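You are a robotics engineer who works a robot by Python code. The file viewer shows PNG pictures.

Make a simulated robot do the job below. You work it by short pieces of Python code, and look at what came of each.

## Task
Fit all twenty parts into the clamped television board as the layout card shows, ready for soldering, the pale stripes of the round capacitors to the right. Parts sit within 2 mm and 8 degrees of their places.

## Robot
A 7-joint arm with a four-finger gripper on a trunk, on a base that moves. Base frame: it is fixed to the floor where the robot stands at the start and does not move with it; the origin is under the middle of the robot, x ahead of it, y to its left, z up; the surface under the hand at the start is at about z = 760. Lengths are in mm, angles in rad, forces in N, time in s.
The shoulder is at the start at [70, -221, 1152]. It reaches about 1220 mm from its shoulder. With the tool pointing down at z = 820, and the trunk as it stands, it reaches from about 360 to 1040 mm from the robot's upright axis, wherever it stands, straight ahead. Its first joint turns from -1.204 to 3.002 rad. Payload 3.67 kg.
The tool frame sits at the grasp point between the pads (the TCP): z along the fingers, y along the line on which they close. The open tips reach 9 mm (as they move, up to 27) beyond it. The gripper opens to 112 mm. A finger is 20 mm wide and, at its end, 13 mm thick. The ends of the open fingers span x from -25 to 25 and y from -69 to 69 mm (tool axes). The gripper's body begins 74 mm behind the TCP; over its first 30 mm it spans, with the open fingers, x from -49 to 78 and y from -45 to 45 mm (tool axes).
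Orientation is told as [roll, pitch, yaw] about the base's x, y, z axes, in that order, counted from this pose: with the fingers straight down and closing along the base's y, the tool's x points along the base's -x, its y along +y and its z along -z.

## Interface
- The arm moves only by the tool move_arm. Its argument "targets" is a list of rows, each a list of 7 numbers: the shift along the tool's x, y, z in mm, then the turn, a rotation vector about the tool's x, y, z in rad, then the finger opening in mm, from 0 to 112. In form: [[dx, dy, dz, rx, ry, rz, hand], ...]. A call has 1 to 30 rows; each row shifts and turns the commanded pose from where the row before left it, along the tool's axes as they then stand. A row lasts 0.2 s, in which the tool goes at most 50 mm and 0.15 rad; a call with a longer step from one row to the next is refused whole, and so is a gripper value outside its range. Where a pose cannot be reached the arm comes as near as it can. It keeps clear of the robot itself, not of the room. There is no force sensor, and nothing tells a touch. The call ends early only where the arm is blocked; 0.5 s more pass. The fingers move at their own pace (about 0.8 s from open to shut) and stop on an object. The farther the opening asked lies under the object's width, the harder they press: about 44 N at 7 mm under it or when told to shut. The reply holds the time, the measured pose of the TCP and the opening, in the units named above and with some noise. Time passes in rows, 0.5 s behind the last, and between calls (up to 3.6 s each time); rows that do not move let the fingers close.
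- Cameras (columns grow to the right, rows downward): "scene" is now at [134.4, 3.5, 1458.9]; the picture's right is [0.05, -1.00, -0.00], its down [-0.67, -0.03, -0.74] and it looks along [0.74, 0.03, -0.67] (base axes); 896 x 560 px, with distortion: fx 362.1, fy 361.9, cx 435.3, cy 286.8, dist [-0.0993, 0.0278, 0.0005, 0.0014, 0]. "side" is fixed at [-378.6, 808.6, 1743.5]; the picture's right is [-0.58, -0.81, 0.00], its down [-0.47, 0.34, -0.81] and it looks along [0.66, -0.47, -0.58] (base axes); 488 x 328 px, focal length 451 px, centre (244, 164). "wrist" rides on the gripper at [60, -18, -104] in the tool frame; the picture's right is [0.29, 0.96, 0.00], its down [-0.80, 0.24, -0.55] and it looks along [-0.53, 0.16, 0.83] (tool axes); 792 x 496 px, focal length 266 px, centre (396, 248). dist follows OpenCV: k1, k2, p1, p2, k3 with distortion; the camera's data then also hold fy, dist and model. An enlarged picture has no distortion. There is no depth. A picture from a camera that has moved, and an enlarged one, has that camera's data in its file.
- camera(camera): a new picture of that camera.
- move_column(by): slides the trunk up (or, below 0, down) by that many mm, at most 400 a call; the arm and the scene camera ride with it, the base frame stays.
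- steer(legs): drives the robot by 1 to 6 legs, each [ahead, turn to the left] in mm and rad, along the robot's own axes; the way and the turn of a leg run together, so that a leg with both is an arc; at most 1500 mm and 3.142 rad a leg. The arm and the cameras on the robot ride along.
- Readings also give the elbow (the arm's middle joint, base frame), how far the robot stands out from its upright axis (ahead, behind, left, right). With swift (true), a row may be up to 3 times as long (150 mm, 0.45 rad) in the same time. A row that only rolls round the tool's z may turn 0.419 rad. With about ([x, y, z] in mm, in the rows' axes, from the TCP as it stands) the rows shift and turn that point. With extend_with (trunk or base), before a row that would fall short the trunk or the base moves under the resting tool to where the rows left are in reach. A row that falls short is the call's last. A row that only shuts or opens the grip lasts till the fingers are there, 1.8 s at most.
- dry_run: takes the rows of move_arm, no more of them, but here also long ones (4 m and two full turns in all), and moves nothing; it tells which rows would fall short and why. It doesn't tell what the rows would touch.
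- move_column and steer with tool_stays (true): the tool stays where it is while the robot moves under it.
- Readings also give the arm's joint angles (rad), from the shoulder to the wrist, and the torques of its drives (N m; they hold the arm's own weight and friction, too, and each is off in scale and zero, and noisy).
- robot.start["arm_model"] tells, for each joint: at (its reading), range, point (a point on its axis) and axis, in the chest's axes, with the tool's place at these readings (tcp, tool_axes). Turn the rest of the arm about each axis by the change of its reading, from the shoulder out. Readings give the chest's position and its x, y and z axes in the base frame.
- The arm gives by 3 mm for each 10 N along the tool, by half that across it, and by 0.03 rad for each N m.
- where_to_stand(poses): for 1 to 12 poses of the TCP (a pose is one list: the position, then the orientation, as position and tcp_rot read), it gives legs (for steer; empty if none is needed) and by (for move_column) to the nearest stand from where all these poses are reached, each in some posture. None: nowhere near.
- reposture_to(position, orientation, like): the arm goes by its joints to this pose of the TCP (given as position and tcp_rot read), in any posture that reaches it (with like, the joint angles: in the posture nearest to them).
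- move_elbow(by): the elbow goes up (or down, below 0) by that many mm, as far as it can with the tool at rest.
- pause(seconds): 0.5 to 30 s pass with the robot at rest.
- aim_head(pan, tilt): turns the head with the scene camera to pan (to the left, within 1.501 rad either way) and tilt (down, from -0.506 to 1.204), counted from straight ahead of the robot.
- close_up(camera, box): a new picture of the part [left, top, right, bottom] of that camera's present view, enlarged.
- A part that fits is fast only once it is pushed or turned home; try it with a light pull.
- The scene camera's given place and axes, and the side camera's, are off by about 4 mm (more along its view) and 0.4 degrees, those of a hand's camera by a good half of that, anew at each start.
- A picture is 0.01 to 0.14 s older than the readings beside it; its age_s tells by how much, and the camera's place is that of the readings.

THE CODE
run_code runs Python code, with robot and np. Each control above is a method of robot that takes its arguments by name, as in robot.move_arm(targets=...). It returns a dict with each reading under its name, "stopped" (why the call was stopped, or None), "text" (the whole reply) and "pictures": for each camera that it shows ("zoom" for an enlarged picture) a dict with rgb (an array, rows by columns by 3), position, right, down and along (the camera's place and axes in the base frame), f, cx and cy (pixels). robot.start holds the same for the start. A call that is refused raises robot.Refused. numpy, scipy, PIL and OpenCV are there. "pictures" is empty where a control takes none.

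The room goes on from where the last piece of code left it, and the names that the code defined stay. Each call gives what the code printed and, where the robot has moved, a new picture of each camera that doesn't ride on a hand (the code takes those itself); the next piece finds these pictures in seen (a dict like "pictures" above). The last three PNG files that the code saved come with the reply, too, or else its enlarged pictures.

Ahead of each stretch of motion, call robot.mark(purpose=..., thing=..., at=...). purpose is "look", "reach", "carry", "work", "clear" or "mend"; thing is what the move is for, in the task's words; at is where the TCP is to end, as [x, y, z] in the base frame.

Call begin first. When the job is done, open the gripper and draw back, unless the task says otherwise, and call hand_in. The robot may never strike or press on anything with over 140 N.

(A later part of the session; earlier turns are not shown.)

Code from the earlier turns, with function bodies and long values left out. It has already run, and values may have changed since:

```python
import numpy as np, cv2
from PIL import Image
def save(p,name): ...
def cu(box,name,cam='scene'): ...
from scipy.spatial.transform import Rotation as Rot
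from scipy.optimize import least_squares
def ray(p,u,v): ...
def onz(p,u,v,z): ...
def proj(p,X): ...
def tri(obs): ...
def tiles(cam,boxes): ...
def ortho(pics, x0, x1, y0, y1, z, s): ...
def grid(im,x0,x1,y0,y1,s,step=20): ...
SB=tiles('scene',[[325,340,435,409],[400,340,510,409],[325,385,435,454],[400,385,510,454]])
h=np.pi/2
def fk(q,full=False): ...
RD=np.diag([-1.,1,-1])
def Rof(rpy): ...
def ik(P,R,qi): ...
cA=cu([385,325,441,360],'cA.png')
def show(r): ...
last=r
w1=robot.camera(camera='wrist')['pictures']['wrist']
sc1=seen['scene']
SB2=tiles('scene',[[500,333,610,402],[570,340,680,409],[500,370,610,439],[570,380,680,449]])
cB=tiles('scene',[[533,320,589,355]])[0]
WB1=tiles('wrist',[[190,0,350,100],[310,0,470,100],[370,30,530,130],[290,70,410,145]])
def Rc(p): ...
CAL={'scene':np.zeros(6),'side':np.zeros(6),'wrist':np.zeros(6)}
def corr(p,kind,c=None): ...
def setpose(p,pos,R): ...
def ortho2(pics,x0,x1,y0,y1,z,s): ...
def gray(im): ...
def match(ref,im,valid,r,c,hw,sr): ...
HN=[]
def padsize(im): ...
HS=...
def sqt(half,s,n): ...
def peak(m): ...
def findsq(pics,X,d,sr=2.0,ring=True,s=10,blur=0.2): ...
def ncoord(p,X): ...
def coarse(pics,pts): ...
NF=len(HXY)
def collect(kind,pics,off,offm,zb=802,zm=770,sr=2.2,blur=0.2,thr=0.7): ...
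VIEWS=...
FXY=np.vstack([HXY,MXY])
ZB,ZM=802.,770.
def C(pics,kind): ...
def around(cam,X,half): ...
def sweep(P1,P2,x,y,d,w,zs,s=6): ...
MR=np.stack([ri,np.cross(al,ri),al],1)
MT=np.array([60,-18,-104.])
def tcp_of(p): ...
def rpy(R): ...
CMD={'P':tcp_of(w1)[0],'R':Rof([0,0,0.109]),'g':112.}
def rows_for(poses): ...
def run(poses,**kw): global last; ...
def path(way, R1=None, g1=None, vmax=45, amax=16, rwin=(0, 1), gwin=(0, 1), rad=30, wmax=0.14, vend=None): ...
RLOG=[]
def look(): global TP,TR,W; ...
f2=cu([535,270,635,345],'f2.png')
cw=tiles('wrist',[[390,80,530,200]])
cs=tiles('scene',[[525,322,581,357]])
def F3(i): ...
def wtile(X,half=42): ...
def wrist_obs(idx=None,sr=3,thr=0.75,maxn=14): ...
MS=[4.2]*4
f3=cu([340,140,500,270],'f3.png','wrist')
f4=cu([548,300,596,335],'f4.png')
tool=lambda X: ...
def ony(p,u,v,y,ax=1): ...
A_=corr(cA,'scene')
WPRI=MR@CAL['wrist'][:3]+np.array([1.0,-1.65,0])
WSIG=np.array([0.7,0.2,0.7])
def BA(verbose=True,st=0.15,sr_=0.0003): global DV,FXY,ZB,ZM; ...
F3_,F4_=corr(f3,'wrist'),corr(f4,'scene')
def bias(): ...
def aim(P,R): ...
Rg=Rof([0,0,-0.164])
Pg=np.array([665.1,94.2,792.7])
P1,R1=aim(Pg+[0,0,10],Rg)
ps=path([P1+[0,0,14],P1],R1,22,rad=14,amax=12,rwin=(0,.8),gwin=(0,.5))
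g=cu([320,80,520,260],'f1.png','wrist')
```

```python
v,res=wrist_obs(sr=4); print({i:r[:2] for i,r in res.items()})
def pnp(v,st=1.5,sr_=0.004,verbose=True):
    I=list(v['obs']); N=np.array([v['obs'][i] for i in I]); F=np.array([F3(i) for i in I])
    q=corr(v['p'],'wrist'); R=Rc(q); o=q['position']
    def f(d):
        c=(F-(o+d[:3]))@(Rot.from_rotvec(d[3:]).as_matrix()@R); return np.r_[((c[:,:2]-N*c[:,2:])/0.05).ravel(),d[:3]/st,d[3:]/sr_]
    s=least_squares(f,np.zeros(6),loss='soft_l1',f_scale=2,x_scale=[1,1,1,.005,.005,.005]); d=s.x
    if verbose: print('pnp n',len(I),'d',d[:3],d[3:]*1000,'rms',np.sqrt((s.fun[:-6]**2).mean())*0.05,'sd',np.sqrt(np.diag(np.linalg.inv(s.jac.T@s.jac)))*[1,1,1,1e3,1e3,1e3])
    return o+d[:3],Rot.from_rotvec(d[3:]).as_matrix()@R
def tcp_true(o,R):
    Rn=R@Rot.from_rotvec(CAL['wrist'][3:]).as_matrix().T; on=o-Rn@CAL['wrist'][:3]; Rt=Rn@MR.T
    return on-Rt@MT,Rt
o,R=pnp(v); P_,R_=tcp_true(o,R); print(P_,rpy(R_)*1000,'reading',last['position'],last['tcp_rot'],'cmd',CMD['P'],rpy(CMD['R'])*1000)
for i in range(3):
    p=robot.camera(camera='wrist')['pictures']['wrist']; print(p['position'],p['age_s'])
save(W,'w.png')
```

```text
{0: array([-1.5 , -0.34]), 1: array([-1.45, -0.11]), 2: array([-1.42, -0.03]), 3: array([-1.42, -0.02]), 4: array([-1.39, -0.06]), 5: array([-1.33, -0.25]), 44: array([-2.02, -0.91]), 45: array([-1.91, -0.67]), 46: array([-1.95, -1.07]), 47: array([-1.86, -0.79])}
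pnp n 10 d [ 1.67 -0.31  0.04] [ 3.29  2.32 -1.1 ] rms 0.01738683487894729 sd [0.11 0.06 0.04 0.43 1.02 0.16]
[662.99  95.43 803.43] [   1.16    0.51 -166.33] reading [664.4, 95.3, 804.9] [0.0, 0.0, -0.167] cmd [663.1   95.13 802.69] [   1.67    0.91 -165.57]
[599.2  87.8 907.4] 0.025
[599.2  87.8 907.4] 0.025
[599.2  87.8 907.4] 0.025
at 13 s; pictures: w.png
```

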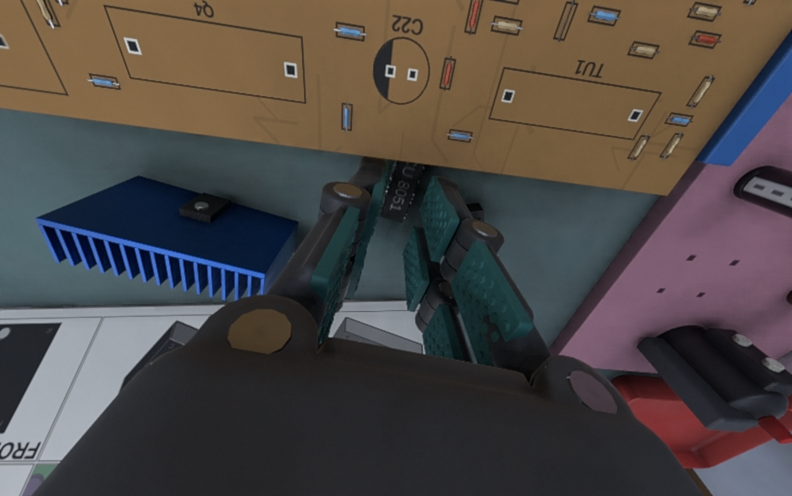

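```python
np.set_printoptions(precision=4)
for p in (sc1,f4,seen['scene']): print(p['position'],p['right'],p['along'])
np.set_printoptions(precision=2)
VIEWS.append(v)
def cam_from_tcp(P,R): 
    return setpose({},P+R@MT,R@MR)
# extra priors per wrist view: reading and command
VIEWS[2]['read']=([655.9,147.6,1085.3],[-0.001,0.001,0.11]); VIEWS[3]['read']=([698.4,-217.4,1083.4],[0,0.001,0])
VIEWS[4]['read']=([687.2,75.1,830.7],[0.001,-0.003,-0.009]); VIEWS[5]['read']=(last['position'],last['tcp_rot'])
VIEWS[2]['cmd']=(tcp_of(w1)[0],Rof([0,0,0.109])); VIEWS[4]['cmd']=(RLOG[0][3],RLOG[0][4]); VIEWS[5]['cmd']=(RLOG[1][3],RLOG[1][4])
# scene view taken together with the finger pictures
fv=collect('scene',[f2]+cs,(-2.6,3.9),None); fv['sig']=0.08; print(len(fv['obs'])); VIEWS.append(fv)
FING=[((96,181),(604,330)),((662,342),(266,290)),((262,78),(446,512)),((461,142),(277,489))]
def nc(p,u,v): return np.array([(u-p['cx'])/p['f'],(v-p['cy'])/p['f']])
FO=[(nc(f3,*a_),nc(f4,*b_)) for a_,b_ in FING]
GEO=np.array([25.4,26.3,-21.5,24.,13.6,27.]); COFF=np.zeros(6); CP0=tcp_of(w1)[0]
def cmd2w(P,R,c=None):
    c=COFF if c is None else c; E=Rot.from_rotvec(c[3:]).as_matrix(); return CP0+E@(P-CP0)+c[:3],E@R
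def BA(verbose=True):
    global FXY,ZB,ZM,DV,GEO,COFF
    n=len(FXY); nv=len(VIEWS); k0=26
    pre=[(Rc(v['p']),np.array(v['p']['position']),list(v['obs']),np.array(list(v['obs'].values()))) for v in VIEWS]
    isw=np.array([v['kind']=='wrist' for v in VIEWS]); Rrd=[Rof(v['read'][1]) if 'read' in v else None for v in VIEWS]
    def sm(M): return 0.5*np.array([M[2,1]-M[1,2],M[0,2]-M[2,0],M[1,0]-M[0,1]])
    def res(x,det=False):
        cs={'scene':x[:6],'wrist':x[6:12]}; F=np.c_[x[k0:k0+2*n].reshape(-1,2),np.where(np.arange(n)<NF,x[12],x[13])]
        dv=x[k0+2*n:].reshape(-1,6); geo=x[14:20]; co=x[20:26]
        out=[x[:3]/3.5,x[3:6]/0.005,x[6:9]/2,x[9:12]/0.005,(dv[:,:3]/np.where(isw,1.0,0.3)[:,None]).ravel(),(dv[:,3:]/np.where(isw,.002,0.0005)[:,None]).ravel(),
             [(geo[0]-25.4)/.7,(geo[3]-24)/.7,(geo[5]-27)/.7],co[:3]/1.5,co[3:]/.003,[(np.linalg.norm(F[0]-F[1])-48)/.03,(np.linalg.norm(F[44]-F[46])-28)/.03,(np.linalg.norm(F[44]-F[45])-30)/.03]];dd=[];cams=[];ce=[]
        RD_=Rot.from_rotvec(dv[:,3:]).as_matrix(); RC={k:Rot.from_rotvec(c[3:]).as_matrix() for k,c in cs.items()}; E=Rot.from_rotvec(co[3:]).as_matrix()
        for v,d,r_,(R,o,I,N),rr in zip(VIEWS,dv,RD_,pre,Rrd):
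            Rn=R@r_; on=o+d[:3]; Rt=Rn@RC[v['kind']]; ot=on+Rn@cs[v['kind']][:3]
            c=(F[I]-ot)@Rt; e=(c[:,:2]-N*c[:,2:])
            out.append((e/v['sig']).ravel()); dd.append(np.sqrt((e**2).mean()))
            Rtool=Rn@MR.T; Pt=on-Rtool@MT; cams.append((ot,Rt,Pt,Rtool))
            if rr is not None: out+= [(Pt-v['read'][0])/1.0,sm(Rtool@rr.T)/.002]
            if 'cmd' in v:
                e1=Pt-(CP0+E@(v['cmd'][0]-CP0)+co[:3]); e2=sm(Rtool@(E@v['cmd'][1]).T); out+=[e1/.5,e2/.001]; ce.append(np.r_[e1,e2*1e3])
        G=np.array([[geo[0],-geo[1],geo[2]],[geo[0],geo[1],geo[2]],[geo[3],-geo[4],geo[5]],[geo[3],geo[4],geo[5]]])@cams[4][3].T+cams[4][2]
        for j,vi in enumerate((4,6)):
            c=(G-cams[vi][0])@cams[vi][1]; out.append(((c[:,:2]-np.array([f[j] for f in FO])*c[:,2:])/np.array([[.15],[.15],[.3],[.3]])).ravel())
        return (dd,cams,ce) if det else np.concatenate(out)
    x0=np.r_[CAL['scene'],CAL['wrist'],ZB,ZM,GEO,COFF,FXY.ravel(),np.zeros(6*nv)]
    s=least_squares(res,x0,loss='soft_l1',f_scale=2.5,x_scale=np.r_[[1,1,1,.003,.003,.003]*2,np.ones(8),[1,1,1,.003,.003,.003],np.ones(2*n),[.5,.5,.5,.001,.001,.001]*nv],max_nfev=30)
    x=s.x; CAL['scene']=x[:6];CAL['wrist']=x[6:12];ZB,ZM=x[12:14];GEO=x[14:20];COFF=x[20:26];FXY=x[k0:k0+2*n].reshape(-1,2); DV=x[k0+2*n:].reshape(-1,6)
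    sd=np.sqrt(np.diag(np.linalg.inv(s.jac.T@s.jac))); dd,cams,ce=res(x,True)
    for v,c in zip(VIEWS,cams): v['true']=c
    if verbose:
        print('scene',x[:3],x[3:6]*1000,'wrist(tool)',MR@x[6:9],x[9:12]*1000,'+-',sd[6:9],sd[9:12]*1000,'ZB,ZM',ZB,ZM,'geo',GEO,'coff',COFF*[1,1,1,1e3,1e3,1e3]); print('rms',np.array(dd));print('dv\n',DV*[1,1,1,1e3,1e3,1e3]);print('true-cmd\n',np.array(ce))
BA(); print(FXY[:4],FXY[NF:])
def V(pics,i): return [setpose(p,*VIEWS[i]['true'][:2]) for p in pics]
print('chip top',sweep(V(cw,4),V(cs,6),663,94,12,8,np.arange(765,775,.1),10),sweep(V([cA],0),V([cB],1),680,75,40,8,np.arange(765,775,.1),10),sweep(V([cA],0),V(WB1,2),680,75,40,8,np.arange(765,775,.1),10),sweep(V(cw,4),V([g],5),655,95,25,8,np.arange(765,775,.1),10))
print(VIEWS[5]['true'][2],rpy(VIEWS[5]['true'][3])*1000)
```

```text
[  71.7  304.3 1458.9] [ 0.1532 -0.9882 -0.0006] [ 0.73    0.1136 -0.674 ]
[  71.9  304.6 1458.9] [ 0.1524 -0.9883 -0.0003] [ 0.73    0.1128 -0.6741]
[  71.7  304.6 1458.9] [ 0.1523 -0.9883 -0.0003] [ 0.7301  0.1127 -0.674 ]
5
scene [ 3.48  1.31 -8.14] [-4.12 -0.55 -3.02] wrist(tool) [ 0.79 -0.6   1.9 ] [-6.53 -0.89 -3.48] +- [0.18 0.57 0.74] [1.12 1.03 1.18] ZB,ZM 798.5773118813212 770.8392066001729 geo [ 25.34  26.25 -21.26  24.06  13.57  26.9 ] coff [ 0.69  0.28  0.55 -0.9  -1.26  0.09]
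rms [0.02 0.03 0.01 0.13 0.02 0.01 0.02]
dv
 [[-0.07  0.13  0.09 -0.2   0.12 -0.01]
 [ 0.04 -0.15 -0.07  0.06 -0.12 -0.13]
 [ 0.4   0.4   0.37 -0.57 -2.15 -0.84]
 [ 1.1  -1.28 -0.2  -0.05 -0.52  0.1 ]
 [ 0.26  0.58  0.25 -1.23  0.63  0.43]
 [ 1.87 -0.01  0.39  0.81  1.15  2.19]
 [ 0.01 -0.   -0.    0.1  -0.01  0.11]]
true-cmd
 [[-0.14 -0.1  -0.14  0.4   0.63 -0.49]
 [ 1.34 -0.29 -0.31  0.18 -0.33  1.47]
 [-0.84  0.44  0.55 -0.9  -0.3  -0.93]]
[[603.41 175.13]
 [603.39 127.12]
 [601.41  92.84]
 [601.41  85.37]] [[702.65 313.04]
 [702.62 283.05]
 [674.64 312.98]
 [674.61 283.04]]
chip top (769.3, 0.92) (769.5, 0.91) (769.3, 0.93) (769.1, 0.9)
[663.32  95.61 803.85] [   0.14   -0.93 -166.41]
at 13 s; pictures: none, as the robot has not moved
```

```python
def face(pics,O,Rp,hx,hy,s=10):
    # view of the plane z=0 of the frame (O,Rp); up=+x, right=-y
    q=[setpose(p,Rp.T@(p['position']-O),Rp.T@Rc(p)) for p in pics]
    return ortho2(q,-hx,hx,-hy,hy,0,s)
Rz=lambda a:Rot.from_euler('z',a).as_matrix()
def edges(im,s,hx,hy,ax,lo,hi,band):
    g=im.astype(np.float32)
    if ax==0: pr=g[:,int((hy-band[1])*s):int((hy-band[0])*s)].mean(1); h_=hx
    else: pr=g[int((hx-band[1])*s):int((hx-band[0])*s)].mean(0); h_=hy
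    d=np.linalg.norm(np.diff(pr,axis=0),axis=1); pos=h_-(np.arange(len(d))+1)/s
    m=(pos>lo)&(pos<hi); i=np.flatnonzero(m)[d[m].argmax()]; w=d[i-2:i+3]-d[i-2:i+3].min()
    return float((pos[i-2:i+3]*w).sum()/w.sum())
O=np.array([683.,74.3,769.3]); yaw=-np.pi/2*0-0.009
im,_=face(V(WB1,2),O,Rz(yaw),30,12)
print([round(edges(im,10,30,12,0,*a,(-4,4)),2) for a in[(24,28),(-27,-24)]],[[round(edges(im,10,30,12,1,*a,b),2) for a in[(5.6,7.2),(-7.2,-5.6)]] for b in[(21,25),(-24,-20)]])
im2,_=face(V([cA],0),O,Rz(yaw),30,12)
print([round(edges(im2,10,30,12,0,*a,(-4,4)),2) for a in[(24,28),(-27,-24)]],[[round(edges(im2,10,30,12,1,*a,b),2) for a in[(5.6,7.2),(-7.2,-5.6)]] for b in[(21,25),(-24,-20)]])
x=np.hstack([im,im2]); Image.fromarray(cv2.resize((255*(x/255.)**.6).astype(np.uint8),None,fx=1.6,fy=1.6)).save('chip.png')
```

```text
[26.05, -25.62] [[6.87, -6.43], [6.86, -6.35]]
[25.75, -25.66] [[7.09, -6.71], [6.67, -6.99]]
at 13 s; pictures: chip.png
```

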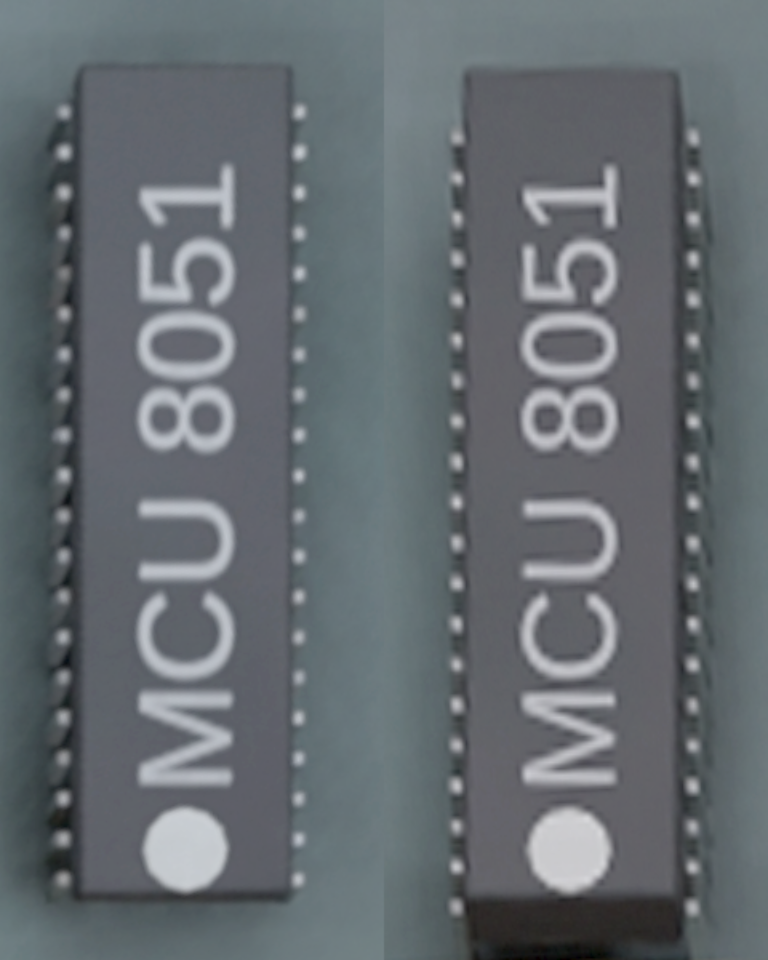

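```python
from scipy.optimize import minimize
REF={}
Ochip=O+Rz(yaw)@np.array([0.15,0.3,0])
REF['chip']=dict(im=face(V(WB1,2),Ochip,Rz(yaw),25.5,6)[0],hx=25.5,hy=6)
def fitface(name,pics,O,Rp,box=None,free='xyr',sig=1.5,verbose=True,out=None):
    rf=REF[name]; hx,hy=rf['hx'],rf['hy']; ref=cv2.GaussianBlur(gray(rf['im']),(0,0),sig)
    H,W_=ref.shape; xs=hx-(np.arange(H)+.5)/10; ys=hy-(np.arange(W_)+.5)/10
    m=np.ones_like(ref,bool) if box is None else np.outer((xs>box[0])&(xs<box[1]),(ys>box[2])&(ys<box[3]))
    if 'mask' in rf: m&=rf['mask']
    hp=lambda g:g-cv2.GaussianBlur(g,(0,0),15)
    a_=hp(ref)[m]; a_=a_-a_.mean(); a_/=np.linalg.norm(a_)
    def pose(t):
        d=dict(zip(free,t)); gt=lambda k:d.get(k,0.)
        return O+Rp@np.array([gt('x'),gt('y'),gt('z')]),Rp@Rot.from_rotvec([gt('a')*.03,gt('b')*.03,gt('r')*.03]).as_matrix()
    def cost(t):
        im,_=face(pics,*pose(t),hx,hy); b_=hp(cv2.GaussianBlur(gray(im),(0,0),sig))[m]; b_=b_-b_.mean()
        return -float(a_@b_/np.linalg.norm(b_))
    g0=[np.r_[i,j,np.zeros(len(free)-2)] for i in np.arange(-2,2.1,.67) for j in np.arange(-2,2.1,.67)]
    t0=min(g0,key=cost)
    s=minimize(cost,t0,method='Nelder-Mead',options=dict(initial_simplex=np.vstack([t0,t0+np.eye(len(free))*.4]),xatol=.01,fatol=1e-5))
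    if verbose: print('fit',name,dict(zip(free,np.round(s.x,2).tolist())),'ncc',round(-s.fun,3))
    O2,R2=pose(s.x)
    if out: Image.fromarray(np.hstack([rf['im'],face(pics,O2,R2,hx,hy)[0]])).save(out)
    return O2,R2
Oc,Rcp=fitface('chip',V(cw,4),np.array([647.8,97.3,769.3]),Rz(-0.164),box=(-12,22,-5.5,5.5)); print(Oc,Rot.from_matrix(Rcp).as_rotvec())
Oc,Rcp=fitface('chip',V([g],5),Oc,Rcp,box=(-8,22,-5.5,5.5)); print(Oc,Rot.from_matrix(Rcp).as_rotvec()*1000)
TP,TR=VIEWS[5]['true'][2:]
yc=Rot.from_matrix(Rcp).as_rotvec()[2]
Pg=Oc+Rcp@np.array([18,0,0])+[0,0,27-3.5]; Rg=Rof([0,0,yc]); print(Pg,TP)
def w2cmd(P,R):
    E=Rot.from_rotvec(COFF[3:]).as_matrix(); return CP0+E.T@(np.array(P)-CP0-COFF[:3]),E.T@R
print(aim(Pg,Rg)[0],w2cmd(Pg,Rg)[0])
```

```text
fit chip {'x': -0.26, 'y': 0.86, 'r': -0.5} ncc 0.989
[647.69  98.19 769.3 ] [ 0.    0.   -0.18]
fit chip {'x': -0.06, 'y': -0.0, 'r': -0.04} ncc 0.953
[647.62  98.2  769.3 ] [   0.      0.   -180.29]
[665.33  94.97 792.8 ] [663.32  95.61 803.85]
[665.12  94.5  791.64] [664.26  94.95 792.2 ]
at 13 s; pictures: none, as the robot has not moved
```

```python
def hold(g,n=1): return [(CMD['P'].copy(),CMD['R'],g)]*n
def locate(idx=None,sr=3,add=False,verbose=True,maxn=14):
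    # true camera and hand pose from the holes in view
    global TP,TR,CO,CR,W
    W0=robot.camera(camera='wrist')['pictures']['wrist']
    rep={k:W0[k] for k in('position','right','down','along')}
    Pc,Rc_=cmd2w(CMD['P'],CMD['R']); Pr,Rr=tcp_of(W0)
    Pm=(Pr+np.array(last['position']))/2
    P0=Pc*.6+Pm*.4 if np.linalg.norm(Pc-Pm)<3 else Pm
    R0=Rot.from_matrix([Rc_,Rc_,Rr,Rof(last['tcp_rot'])]).mean().as_matrix()
    nom=cam_from_tcp(P0,R0); W=setpose(W0,nom['position'],Rc(nom)); Wc=corr(W,'wrist')
    obs={};T=[]
    for i in (range(len(FXY)) if idx is None else idx):
        if i in GONE: continue
        X=F3(i); c=Rc(Wc).T@(X-Wc['position'])
        if c[2]<20: continue
        u,v=proj(Wc,X)[0]
        if not(8<u<784 and 8<v<340): continue
        ok=[t for t in T if (lambda uv:50<uv[0]<742 and 50<uv[1]<446)(proj(t,X)[0])]
        if not ok:
            if len(T)>=maxn: continue
            T.append(setpose(wtile(X,55),Wc['position'],Rc(Wc))); ok=T[-1:]
        f=findsq(ok[:1],X,HS[HN[i]] if i<NF else MS[i-NF],sr=sr,ring=i<NF,blur=0.12)
        if f and f[1]>(0.75 if i<NF else 0.9): obs[i]=ncoord(Wc,f[0])
    if len(obs)>=2:
        CO,CR=pnp(dict(p=W,obs=obs),st=0.7,sr_=0.0015,verbose=verbose)
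    else: CO,CR=Wc['position'],Rc(Wc); print('no holes in view')
    TP,TR=tcp_true(CO,CR); W=setpose(W0,CO,CR)
    v=dict(kind='wrist',p=rep,obs=obs,sig=0.06,read=(last['position'],last['tcp_rot']),cmd=(CMD['P'].copy(),CMD['R'].copy()))
    if add and len(obs)>=4: VIEWS.append(v)
    RLOG.append((np.array(last['position']),TP,TR,CMD['P'].copy(),CMD['R'].copy(),np.array(last['joint angles']),np.array(last['joint torques']),len(obs)))
    print('t',last['time_s'],'tcp',TP,'rpy',rpy(TR)*1000,'| -cmd',TP-Pc,Rot.from_matrix(TR@Rc_.T).as_rotvec()*1000,'| read-tcp',Pm-TP,'grip',last['grip_width'])
    return v
def wz(box):
    return setpose(tiles('wrist',[box])[0],CO,CR)
GONE=set()
P1,R1=aim(Pg+Rcp@np.array([0,-.5,0]),Rg); P1=(P1+w2cmd(Pg+Rcp@np.array([0,-.5,0]),Rg)[0])/2
ps=[(CMD['P']+(P1-CMD['P'])*[.8,.8,.35],R1,22),(CMD['P']+(P1-CMD['P'])*[1,1,.8],R1,22),(P1,R1,22),(P1,R1,22),(P1,R1,7)]
run(ps); locate(); print(last['joint torques'])
g=wz([330,100,490,240]); save(g,'f1.png')
Oc,Rcp=fitface('chip',[g],Oc,Rcp,box=(-4,22,-5.5,5.5),out='fit.png'); print(Oc,Rot.from_matrix(Rcp).as_rotvec()*1000,'in tool',TR.T@(Oc-TP))
```

```text
pnp n 10 d [-0.05  1.47  0.03] [ 0.64 -0.57 -1.09] rms 0.009510701941980023 sd [0.08 0.05 0.04 0.35 0.81 0.14]
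t 14.7 tcp [665.7   96.01 792.43] rpy [   1.27    0.4  -181.53] | -cmd [ 0.03  1.75 -0.09] [ 0.42 -0.13 -2.17] | read-tcp [ 0.   -1.03 -0.3 ] grip 13.7
[41.44, -1.15, -1.4, -12.38, -0.13, -0.03, 0.12]
fit chip {'x': 0.16, 'y': 1.08, 'r': 0.02} ncc 0.879
[647.97  99.24 769.3 ] [   0.      0.   -179.78] in tool [18.01 -0.05 23.14]
at 15 s; pictures: scene, side, f1.png, fit.png
```

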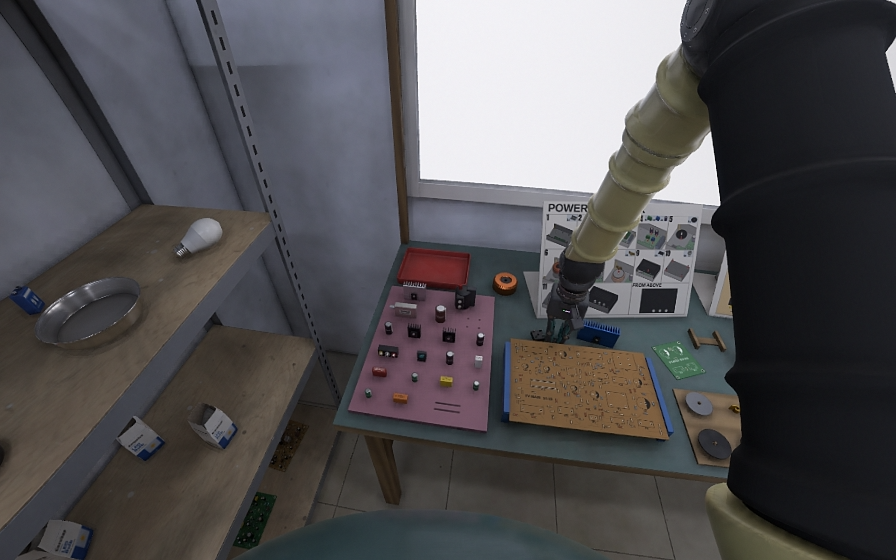

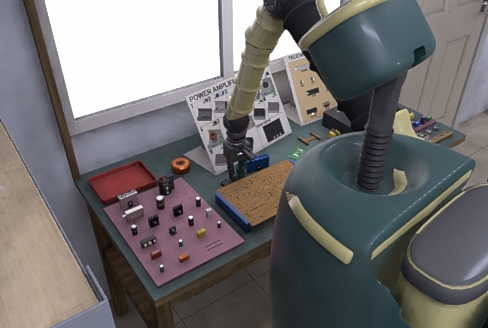

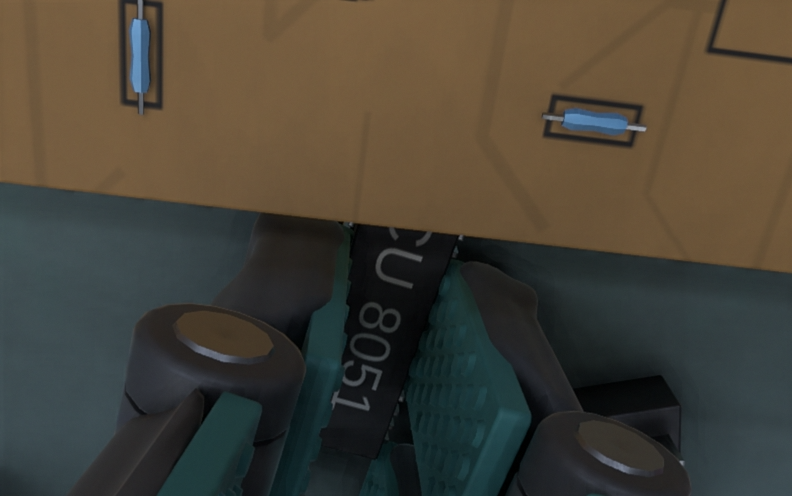

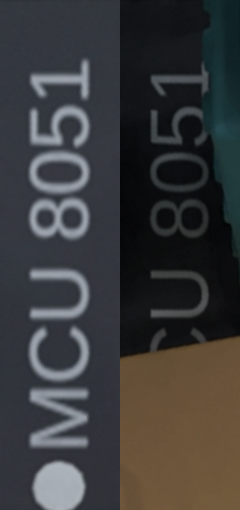

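```python
def site(n): return np.r_[FXY[[i for i,k in enumerate(HN) if k==n]].mean(0),ZB]
im,_=face(V(SB2,1),np.array([514.,138.,ZB]),np.eye(3),12,32)
E_=lambda ax,lo,hi,b:edges(im[...,2:],10,12,32,ax,lo,hi,b)
im0,_=face(V(SB,0),np.array([514.,138.,ZB]),np.eye(3),12,32)
Image.fromarray(np.vstack([im,im0])).resize((1280,960)).save('ic1.png')
for im in (im,im0):
    bl=im[...,2].astype(float); pr=bl[:,120:520].mean(1); xs=12-(np.arange(240)+.5)/10
    w=np.clip(pr-110,0,None); print('x',[ (xs*w*(xs*s_>0)).sum()/(w*(xs*s_>0)).sum() for s_ in(1,-1)])
    r0=int((12-(xs*w*(xs>0)).sum()/(w*(xs>0)).sum())*10); pc=bl[r0-3:r0+4].mean(0); ys=32-(np.arange(640)+.5)/10
    w=np.clip(pc-110,0,None); print('y',[ (ys*w*(ys*s_>0)).sum()/(w*(ys*s_>0)).sum() for s_ in(1,-1)])
print({n:site(n)[:2] for n in HS})
```

```text
x [np.float64(6.722869777541683), np.float64(-8.14371293497138)]
y [np.float64(26.354908722109535), np.float64(-26.039537071885583)]
x [np.float64(6.754164580496407), np.float64(-8.111083227890305)]
y [np.float64(26.339895749799517), np.float64(-26.08556518314297)]
{'TU1': array([603.4 , 151.13]), 'C22': array([601.41,  89.11]), 'Q4': array([605.32,  27.06]), 'T4': array([600.26, -51.01]), 'C11': array([555.36, 175.12]), 'C12': array([555.32, 128.12]), 'T3': array([555.3 ,  73.09]), 'C41': array([553.22,  11.08]), 'IC3': array([546.23, -29.93]), 'C23': array([547.15, -68.94]), 'C13': array([513.23,  73.13]), 'C21': array([503.2 ,  31.19]), 'T1': array([496.19, -14.82]), 'C2': array([495.15, -68.83]), 'AV': array([451.33, 163.19]), 'IC2': array([457.28,  95.21]), 'R1': array([449.19,  41.18]), 'C1': array([449.15,  -6.81]), 'F1': array([449.15, -62.77])}
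at 15 s; pictures: ic1.png
```

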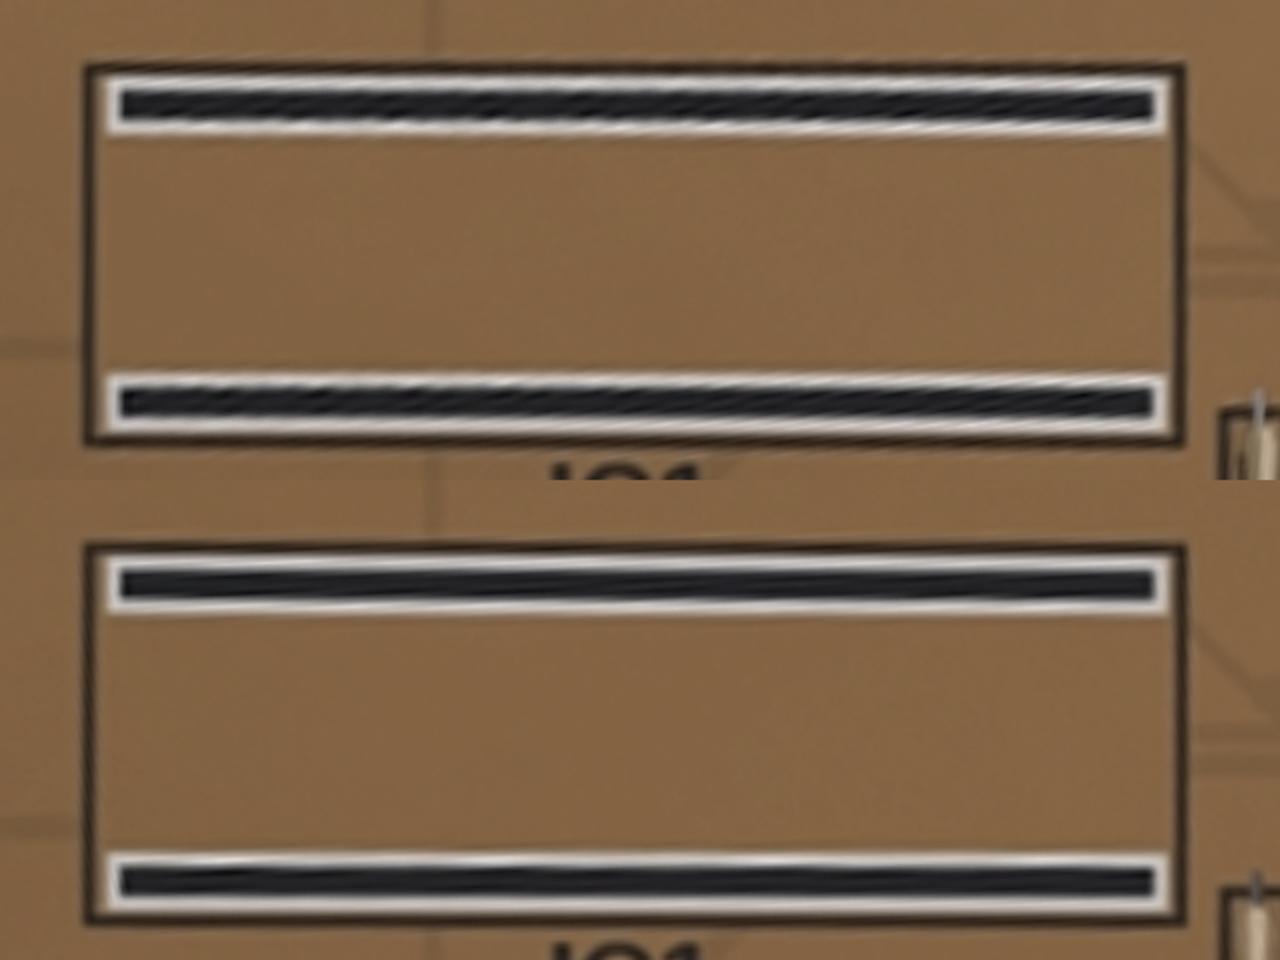

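```python
SITE={n:site(n) for n in HS}; SITE['IC1']=np.array([513.3,138.14,ZB])
RY=Rof([0,0,-h-0.0005])
Pt=SITE['IC1']+[0,-18,37.6]
P1,R1=w2cmd(Pt,RY); P=CMD['P'].copy(); ax=Rcp[:,0]
robot.mark(purpose='carry',thing='chip',at=(Pt-[0,0,10]).tolist())
ps=path([P+[0,0,7],P+ax*17+[0,0,13],P+ax*19+[0,0,75],P1+[0,0,32],P1],R1,rad=25,rwin=(.3,.9),amax=8,vmax=30)
for p in ps: print(p[0],round(rpy(p[1])[2],2),end=' | ')
print(robot.dry_run(targets=rows_for(ps))['text'])
```

```text
[664.81  94.2  794.43] -0.18 | [668.61  93.51 799.75] -0.18 | [677.34  91.92 805.82] -0.18 | [681.42  91.18 820.29] -0.18 | [682.32  91.02 836.08] -0.18 | [681.53  91.14 851.8 ] -0.18 | [672.47  92.69 864.03] -0.2 | [657.33  95.28 867.05] -0.34 | [641.74  97.95 867.13] -0.47 | [626.16 100.61 867.21] -0.61 | [610.57 103.28 867.29] -0.75 | [594.98 105.95 867.37] -0.88 | [579.39 108.61 867.45] -1.02 | [563.8  111.28 867.52] -1.16 | [548.21 113.95 867.6 ] -1.29 | [532.63 116.62 867.47] -1.43 | [518.85 118.97 861.81] -1.56 | [513.23 119.93 851.47] -1.57 | [512.3  120.09 842.91] -1.57 | [512.29 120.1  837.66] -1.57 | [512.29 120.1  835.79] -1.57 | every row is in reach
at 15 s; pictures: scene, side
```

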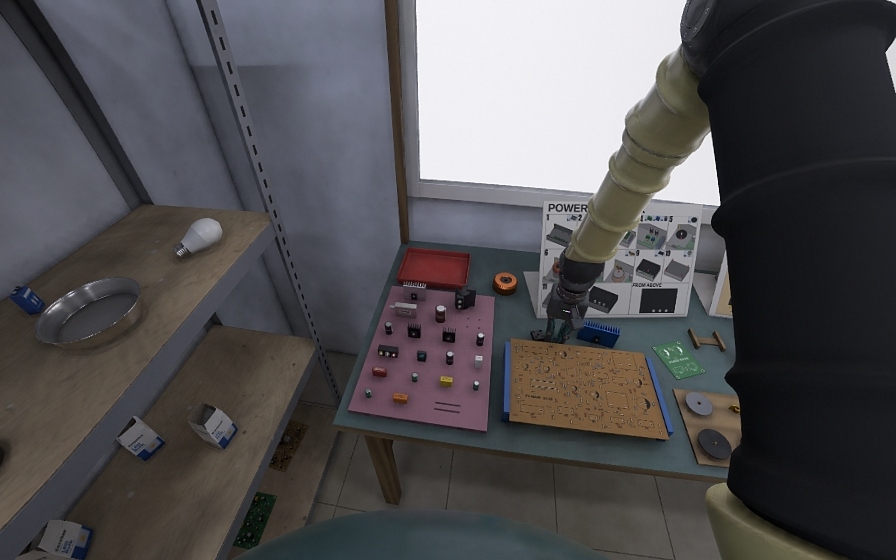

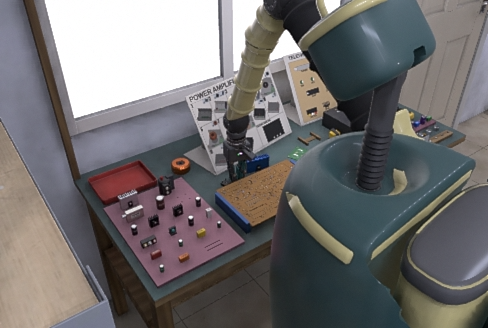

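```python
INH=(TR.T@(Oc-TP),TR.T@Rcp)
run(ps); locate(add=True); print(last['joint angles'],last['joint torques']); save(W,'w.png')
g=wz([320,70,520,240]); save(g,'f1.png')
Oc,Rcp=fitface('chip',[g],TP+TR@INH[0],TR@INH[1],box=(-25,18,-4.5,5.5),out='fit.png'); print(Oc,Rot.from_matrix(Rcp).as_rotvec()*1000,'in tool',TR.T@(Oc-TP))
O2,R2=fitface('chip',[g],Oc,Rcp,box=(-25,18,-4.5,5.5),free='xyzrb'); print(O2,rpy(R2@RD)*1000,'in tool',TR.T@(O2-TP))
```

```text
pnp n 14 d [0.79 2.06 0.25] [ 0.22  1.17 -0.93] rms 0.02290143954869192 sd [0.1  0.06 0.05 0.43 0.54 0.21]
t 19.3 tcp [513.78 123.22 836.66] rpy [   -2.25     0.29 -1573.54] | -cmd [0.48 3.08 0.48] [ 0.3   2.25 -2.24] | read-tcp [-0.83 -0.54  0.18] grip 13.7
[2.433, -0.122, -0.077, 2.26, 0.681, -0.227, 1.035] [34.94, 3.19, -2.55, -9.01, 0.02, -0.1, -0.31]
fit chip {'x': -0.03, 'y': -0.02, 'r': -0.02} ncc 0.958
[513.7  141.27 813.52] [   -2.85     2.69 -1572.31] in tool [18.04 -0.08 23.14]
fit chip {'x': -0.01, 'y': -0.01, 'z': 0.03, 'r': -0.0, 'b': -0.02} ncc 0.958
[513.69 141.28 813.55] [   -3.53    -0.81 -1572.45] in tool [18.05 -0.08 23.11]
at 19 s; pictures: scene, side, w.png, f1.png, fit.png
```

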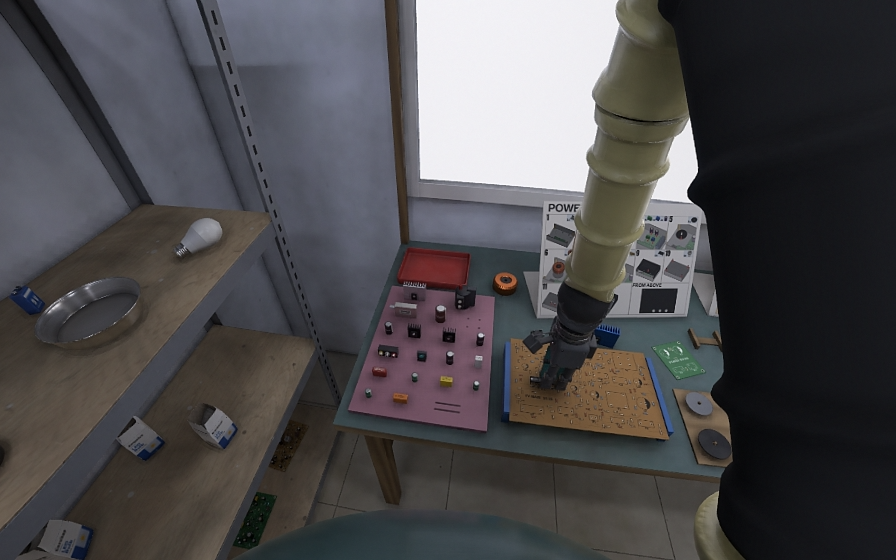

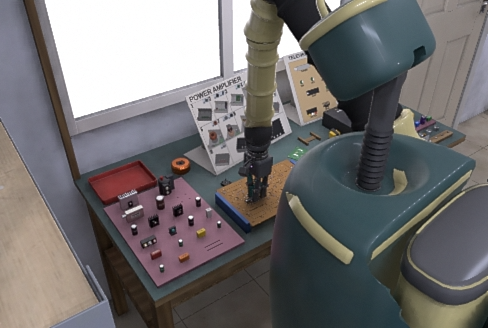

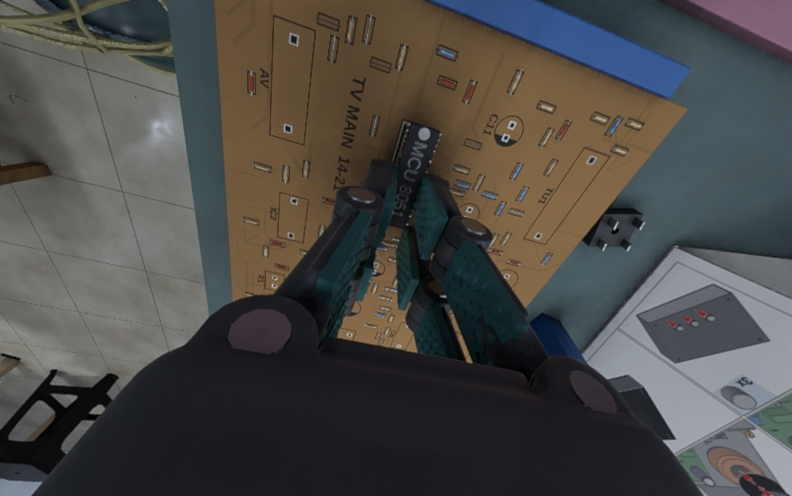

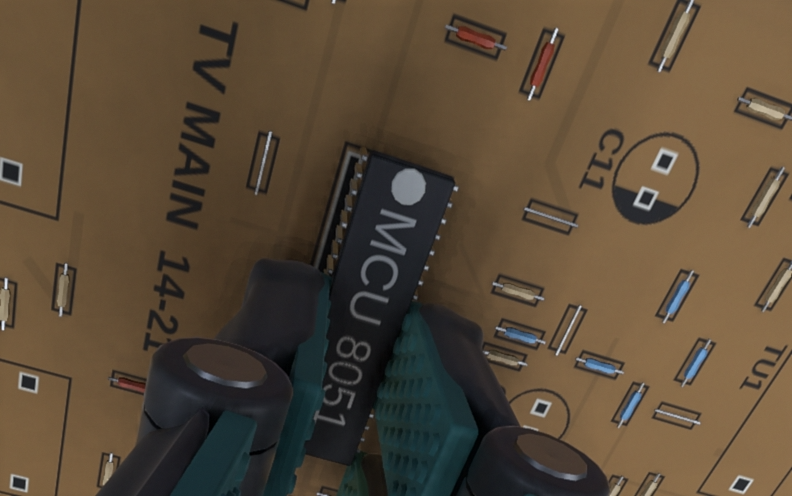

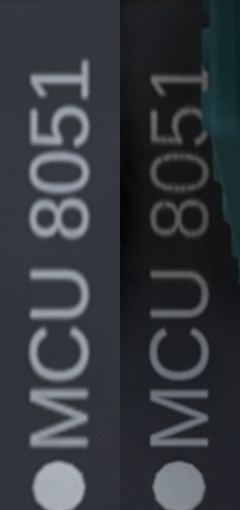

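```python
v=locate(); print(W['age_s'])
BA()
print(site('TU1'),site('F1'))
g=wz([380,100,460,160]); save(g,'f1.png')
gs=tiles('scene',[[520,355,580,395]])[0]; save(gs,'f2.png')
```

```text
pnp n 14 d [0.79 2.06 0.25] [ 0.22  1.17 -0.93] rms 0.02294818942125372 sd [0.1  0.06 0.05 0.43 0.54 0.21]
t 19.3 tcp [513.78 123.22 836.66] rpy [   -2.25     0.29 -1573.54] | -cmd [0.48 3.08 0.48] [ 0.29  2.25 -2.24] | read-tcp [-0.83 -0.54  0.18] grip 13.7
0.037
scene [ 3.54  1.56 -8.7 ] [-4.41 -0.8  -3.48] wrist(tool) [ 1.5  -0.61  1.77] [-6.52 -0.9  -4.42] +- [0.15 0.51 0.7 ] [0.72 0.92 1.08] ZB,ZM 798.7393412592176 770.9500489591442 geo [ 26.03  26.26 -21.32  24.67  13.58  26.92] coff [ 0.73  0.65  0.67 -0.59 -0.53 -0.87]
rms [0.02 0.03 0.01 0.13 0.02 0.01 0.02 0.01]
dv
 [[-0.01  0.12  0.13 -0.16  0.12 -0.04]
 [-0.02 -0.14 -0.1   0.06 -0.1  -0.11]
 [ 0.44  0.57  0.37 -0.22 -1.94 -0.4 ]
 [ 1.2  -1.17 -0.11 -0.2  -0.33  0.36]
 [ 0.28  0.62  0.31 -0.86  0.82  0.82]
 [ 1.85 -0.1   0.42  1.17  1.35  2.65]
 [ 0.   -0.   -0.01  0.06 -0.02  0.11]
 [ 0.55 -1.02 -0.19  0.41  2.35  0.1 ]]
true-cmd
 [[-0.18 -0.29 -0.28  0.34  0.38  0.21]
 [ 1.53 -0.66 -0.36  0.12 -0.6   2.21]
 [-0.68 -0.08  0.46 -0.84 -0.61 -0.25]
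 [-0.11  1.73  0.27 -0.03  0.8  -1.38]]
[602.61 151.12 798.74] [448.52 -62.85 798.74]
at 19 s; pictures: f1.png, f2.png
```

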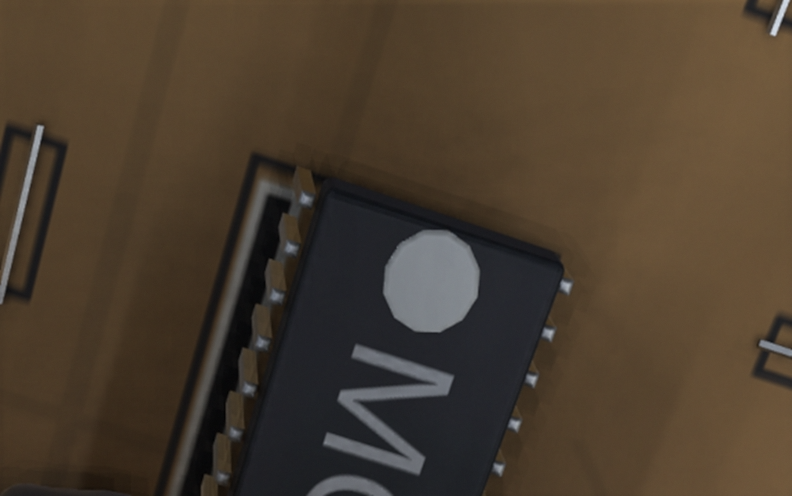

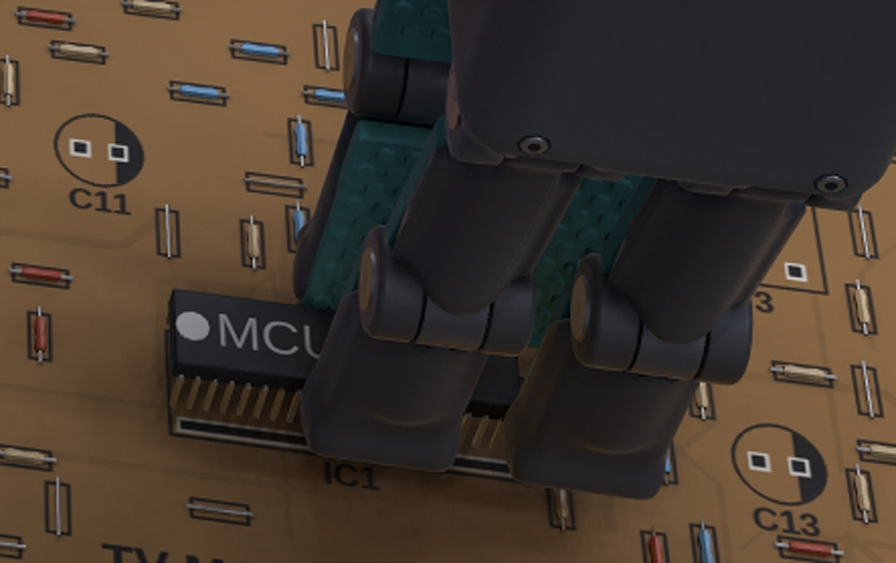

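```python
old=SITE['C12']+SITE['C13']+SITE['AV']
SITE={n:site(n) for n in HS}|{'IC1':SITE['IC1']+(site('C12')+site('C13')+site('AV')-old)/3}
print(SITE['IC1'])
v=locate(verbose=False)
gz=wz([320,70,520,240])
Oc,Rcp=fitface('chip',[gz],TP+TR@(INH[0]+[.7,0,0]),TR@INH[1],box=(-25,18,-4.5,5.5)); INH=(TR.T@(Oc-TP),TR.T@Rcp); print(Oc,INH[0])
def S(p): return setpose(p,*VIEWS[6]['true'][:2])
print('scene check',[ (findsq([S(gs)],F3(i),HS[HN[i]]) or [F3(i)*np.nan])[0]-F3(i) for i in (10,11,24,25)])
print('pin tip',tri([(setpose(g,CO,CR),303,171),(S(gs),172,404)]),'pin top',tri([(setpose(g,CO,CR),306,200),(S(gs),180,378)]),'dot',tri([(setpose(g,CO,CR),431,281),(S(gs),193,326)]))
```

```text
[512.55 138.09 798.74]
t 19.3 tcp [513.04 122.45 836.67] rpy [   -1.88     0.41 -1573.72] | -cmd [-0.09  1.73  0.28] [ 0.09  1.15 -1.47] | read-tcp [-0.09  0.23  0.17] grip 13.7
fit chip {'x': 0.0, 'y': -0.04, 'r': 0.01} ncc 0.958
[512.96 141.17 813.54] [18.71 -0.1  23.14]
scene check [array([ 0.03, -0.02,  0.  ]), array([ 0.02, -0.02,  0.  ]), array([-0.11,  0.05,  0.  ]), array([-0.08,  0.05,  0.  ])]
pin tip (array([505.63, 166.12, 803.15]), [0.10508263356937586, 0.10508263356938766]) pin top (array([505.68, 165.97, 810.29]), [0.10984850613542735, 0.10984850613539822]) dot (array([512.99, 164.48, 813.77]), [0.02468010239051906, 0.02468010239045414])
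at 19 s; pictures: 162_zoom.png, 163_zoom.png, 164_zoom.png
```

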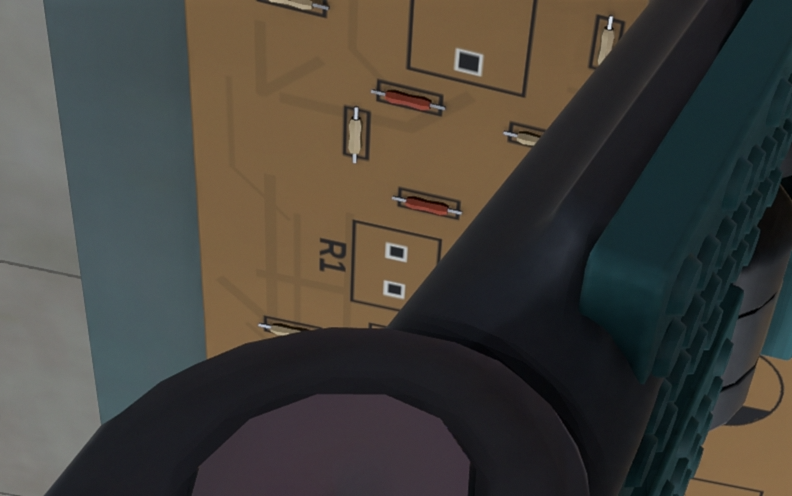

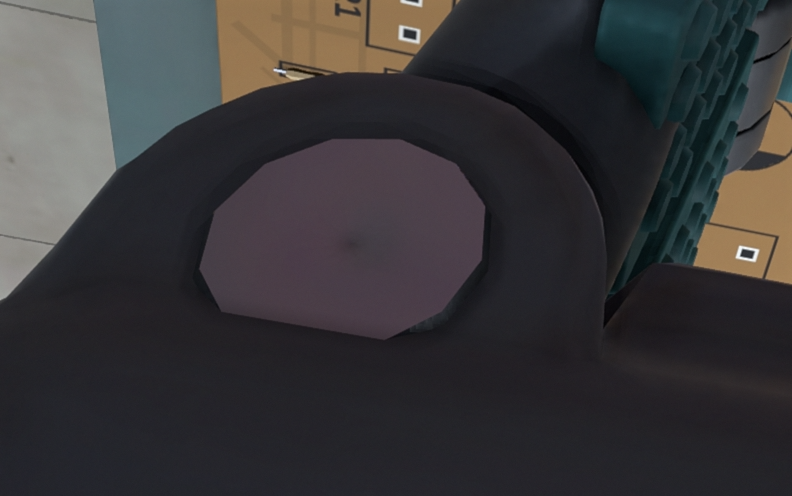

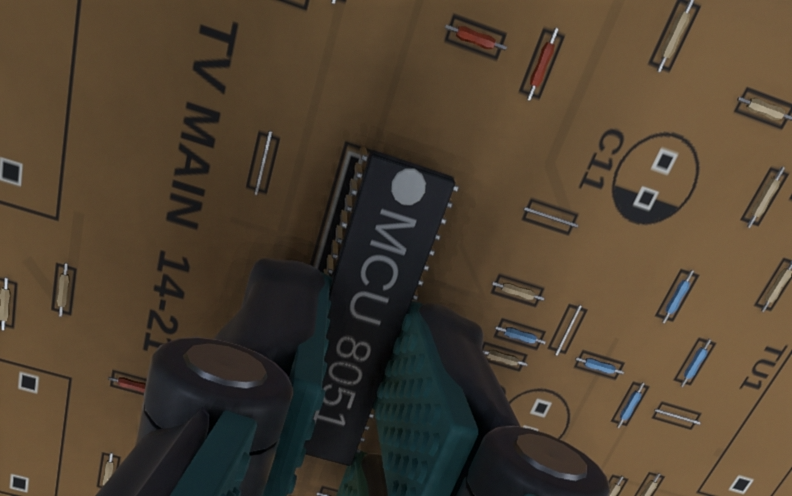

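```python
def step(d,R=None,g=None,fr=(.6,1)):
    P=CMD['P'].copy(); R=CMD['R'] if R is None else R; g=CMD['g'] if g is None else g
    return [(P+np.array(d)*f,R,g) for f in fr]
def partnow(): return TP+TR@INH[0],TR@INH[1]
d=SITE['IC1']-Oc; d[2]=-2.4; d[1]-=0.1
run(step(d)); locate(); Oc,Rcp=partnow(); print('err',Oc-SITE['IC1'],rpy(Rcp@RD)*1000); save(W,'w.png')
```

```text
pnp n 15 d [-0.01  0.18  0.23] [ 0.2  -0.04 -0.96] rms 0.012551142817020909 sd [0.09 0.06 0.05 0.43 0.51 0.2 ]
t 20.2 tcp [513.22 118.28 834.44] rpy [   -1.1      0.3  -1573.55] | -cmd [0.5  0.74 0.44] [-0.01  0.37 -1.3 ] | read-tcp [0.91 0.64 0.12] grip 13.7
err [ 0.6  -1.1  12.56] [   -2.37    -0.09 -1571.58]
at 20 s; pictures: scene, side, w.png
```

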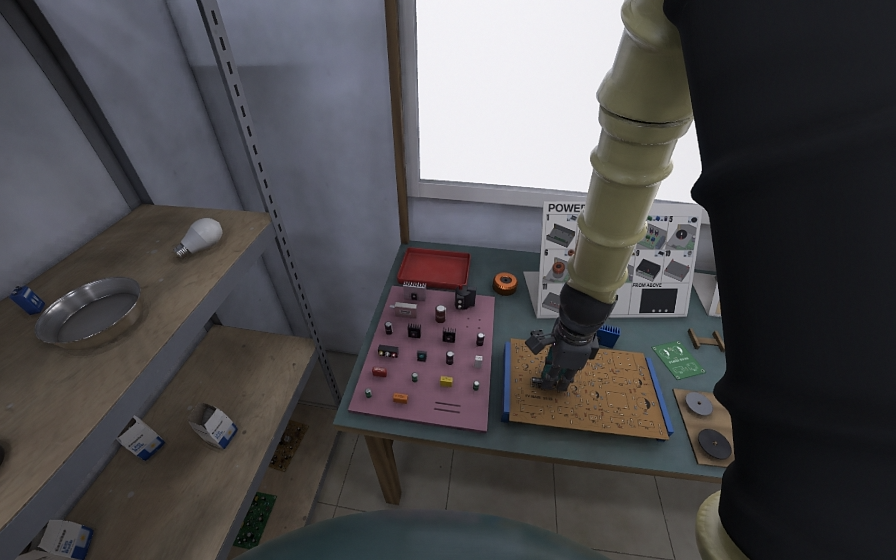

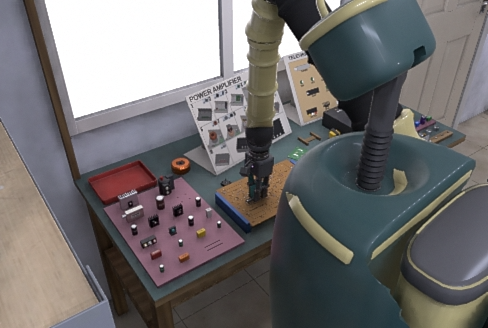

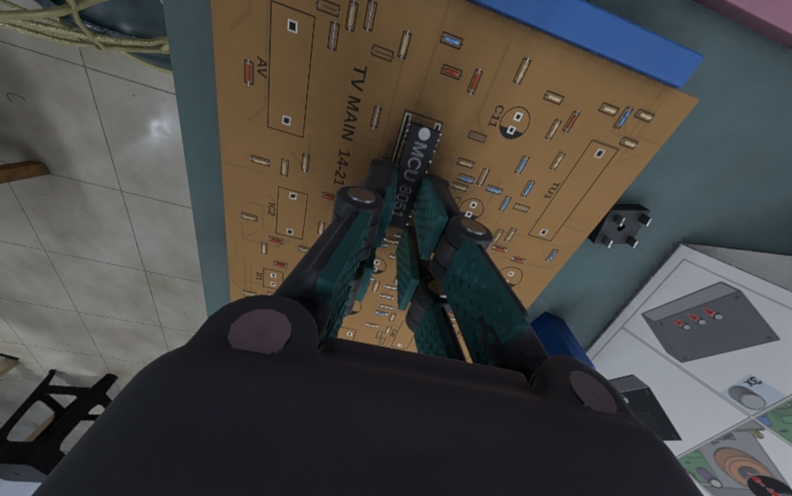

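```python
d=SITE['IC1']-Oc; d[:2]*=0.85; d[2]=-0.9
print(d); run(step(d,fr=(1,))); locate(); Oc,Rcp=partnow(); print('err',Oc-SITE['IC1'],rpy(Rcp@RD)*1000); save(W,'w.png')
for L in RLOG[2:]: print(L[5],L[6])
```

```text
[-0.51  0.93 -0.9 ]
pnp n 15 d [0.53 0.34 0.11] [ 0.04  1.24 -0.3 ] rms 0.012659385924755198 sd [0.09 0.06 0.05 0.43 0.51 0.21]
t 20.6 tcp [512.68 119.02 833.87] rpy [   -2.46     0.08 -1573.13] | -cmd [0.47 0.55 0.78] [-0.23  1.73 -0.88] | read-tcp [-0.25 -0.02  0.95] grip 13.7
err [ 0.02 -0.36 12.  ] [   -3.74    -0.31 -1571.16]
[ 2.25  0.06 -0.04  1.88 -0.01 -0.37  0.22] [ 41.44  -1.15  -1.4  -12.38  -0.13  -0.03   0.12]
[ 2.43 -0.12 -0.08  2.26  0.68 -0.23  1.03] [34.94  3.19 -2.55 -9.01  0.02 -0.1  -0.31]
[ 2.43 -0.12 -0.08  2.26  0.68 -0.23  1.03] [34.94  3.19 -2.55 -9.01  0.02 -0.1  -0.31]
[ 2.43 -0.12 -0.08  2.26  0.68 -0.23  1.03] [34.94  3.19 -2.55 -9.01  0.02 -0.1  -0.31]
[ 2.43 -0.11 -0.08  2.26  0.68 -0.22  1.03] [34.18  1.73 -2.33 -7.62  0.14  0.01  0.16]
[ 2.43 -0.12 -0.08  2.26  0.68 -0.22  1.03] [36.11  3.67 -1.32 -8.65  0.02 -0.34 -0.13]
at 21 s; pictures: scene, side, w.png
```

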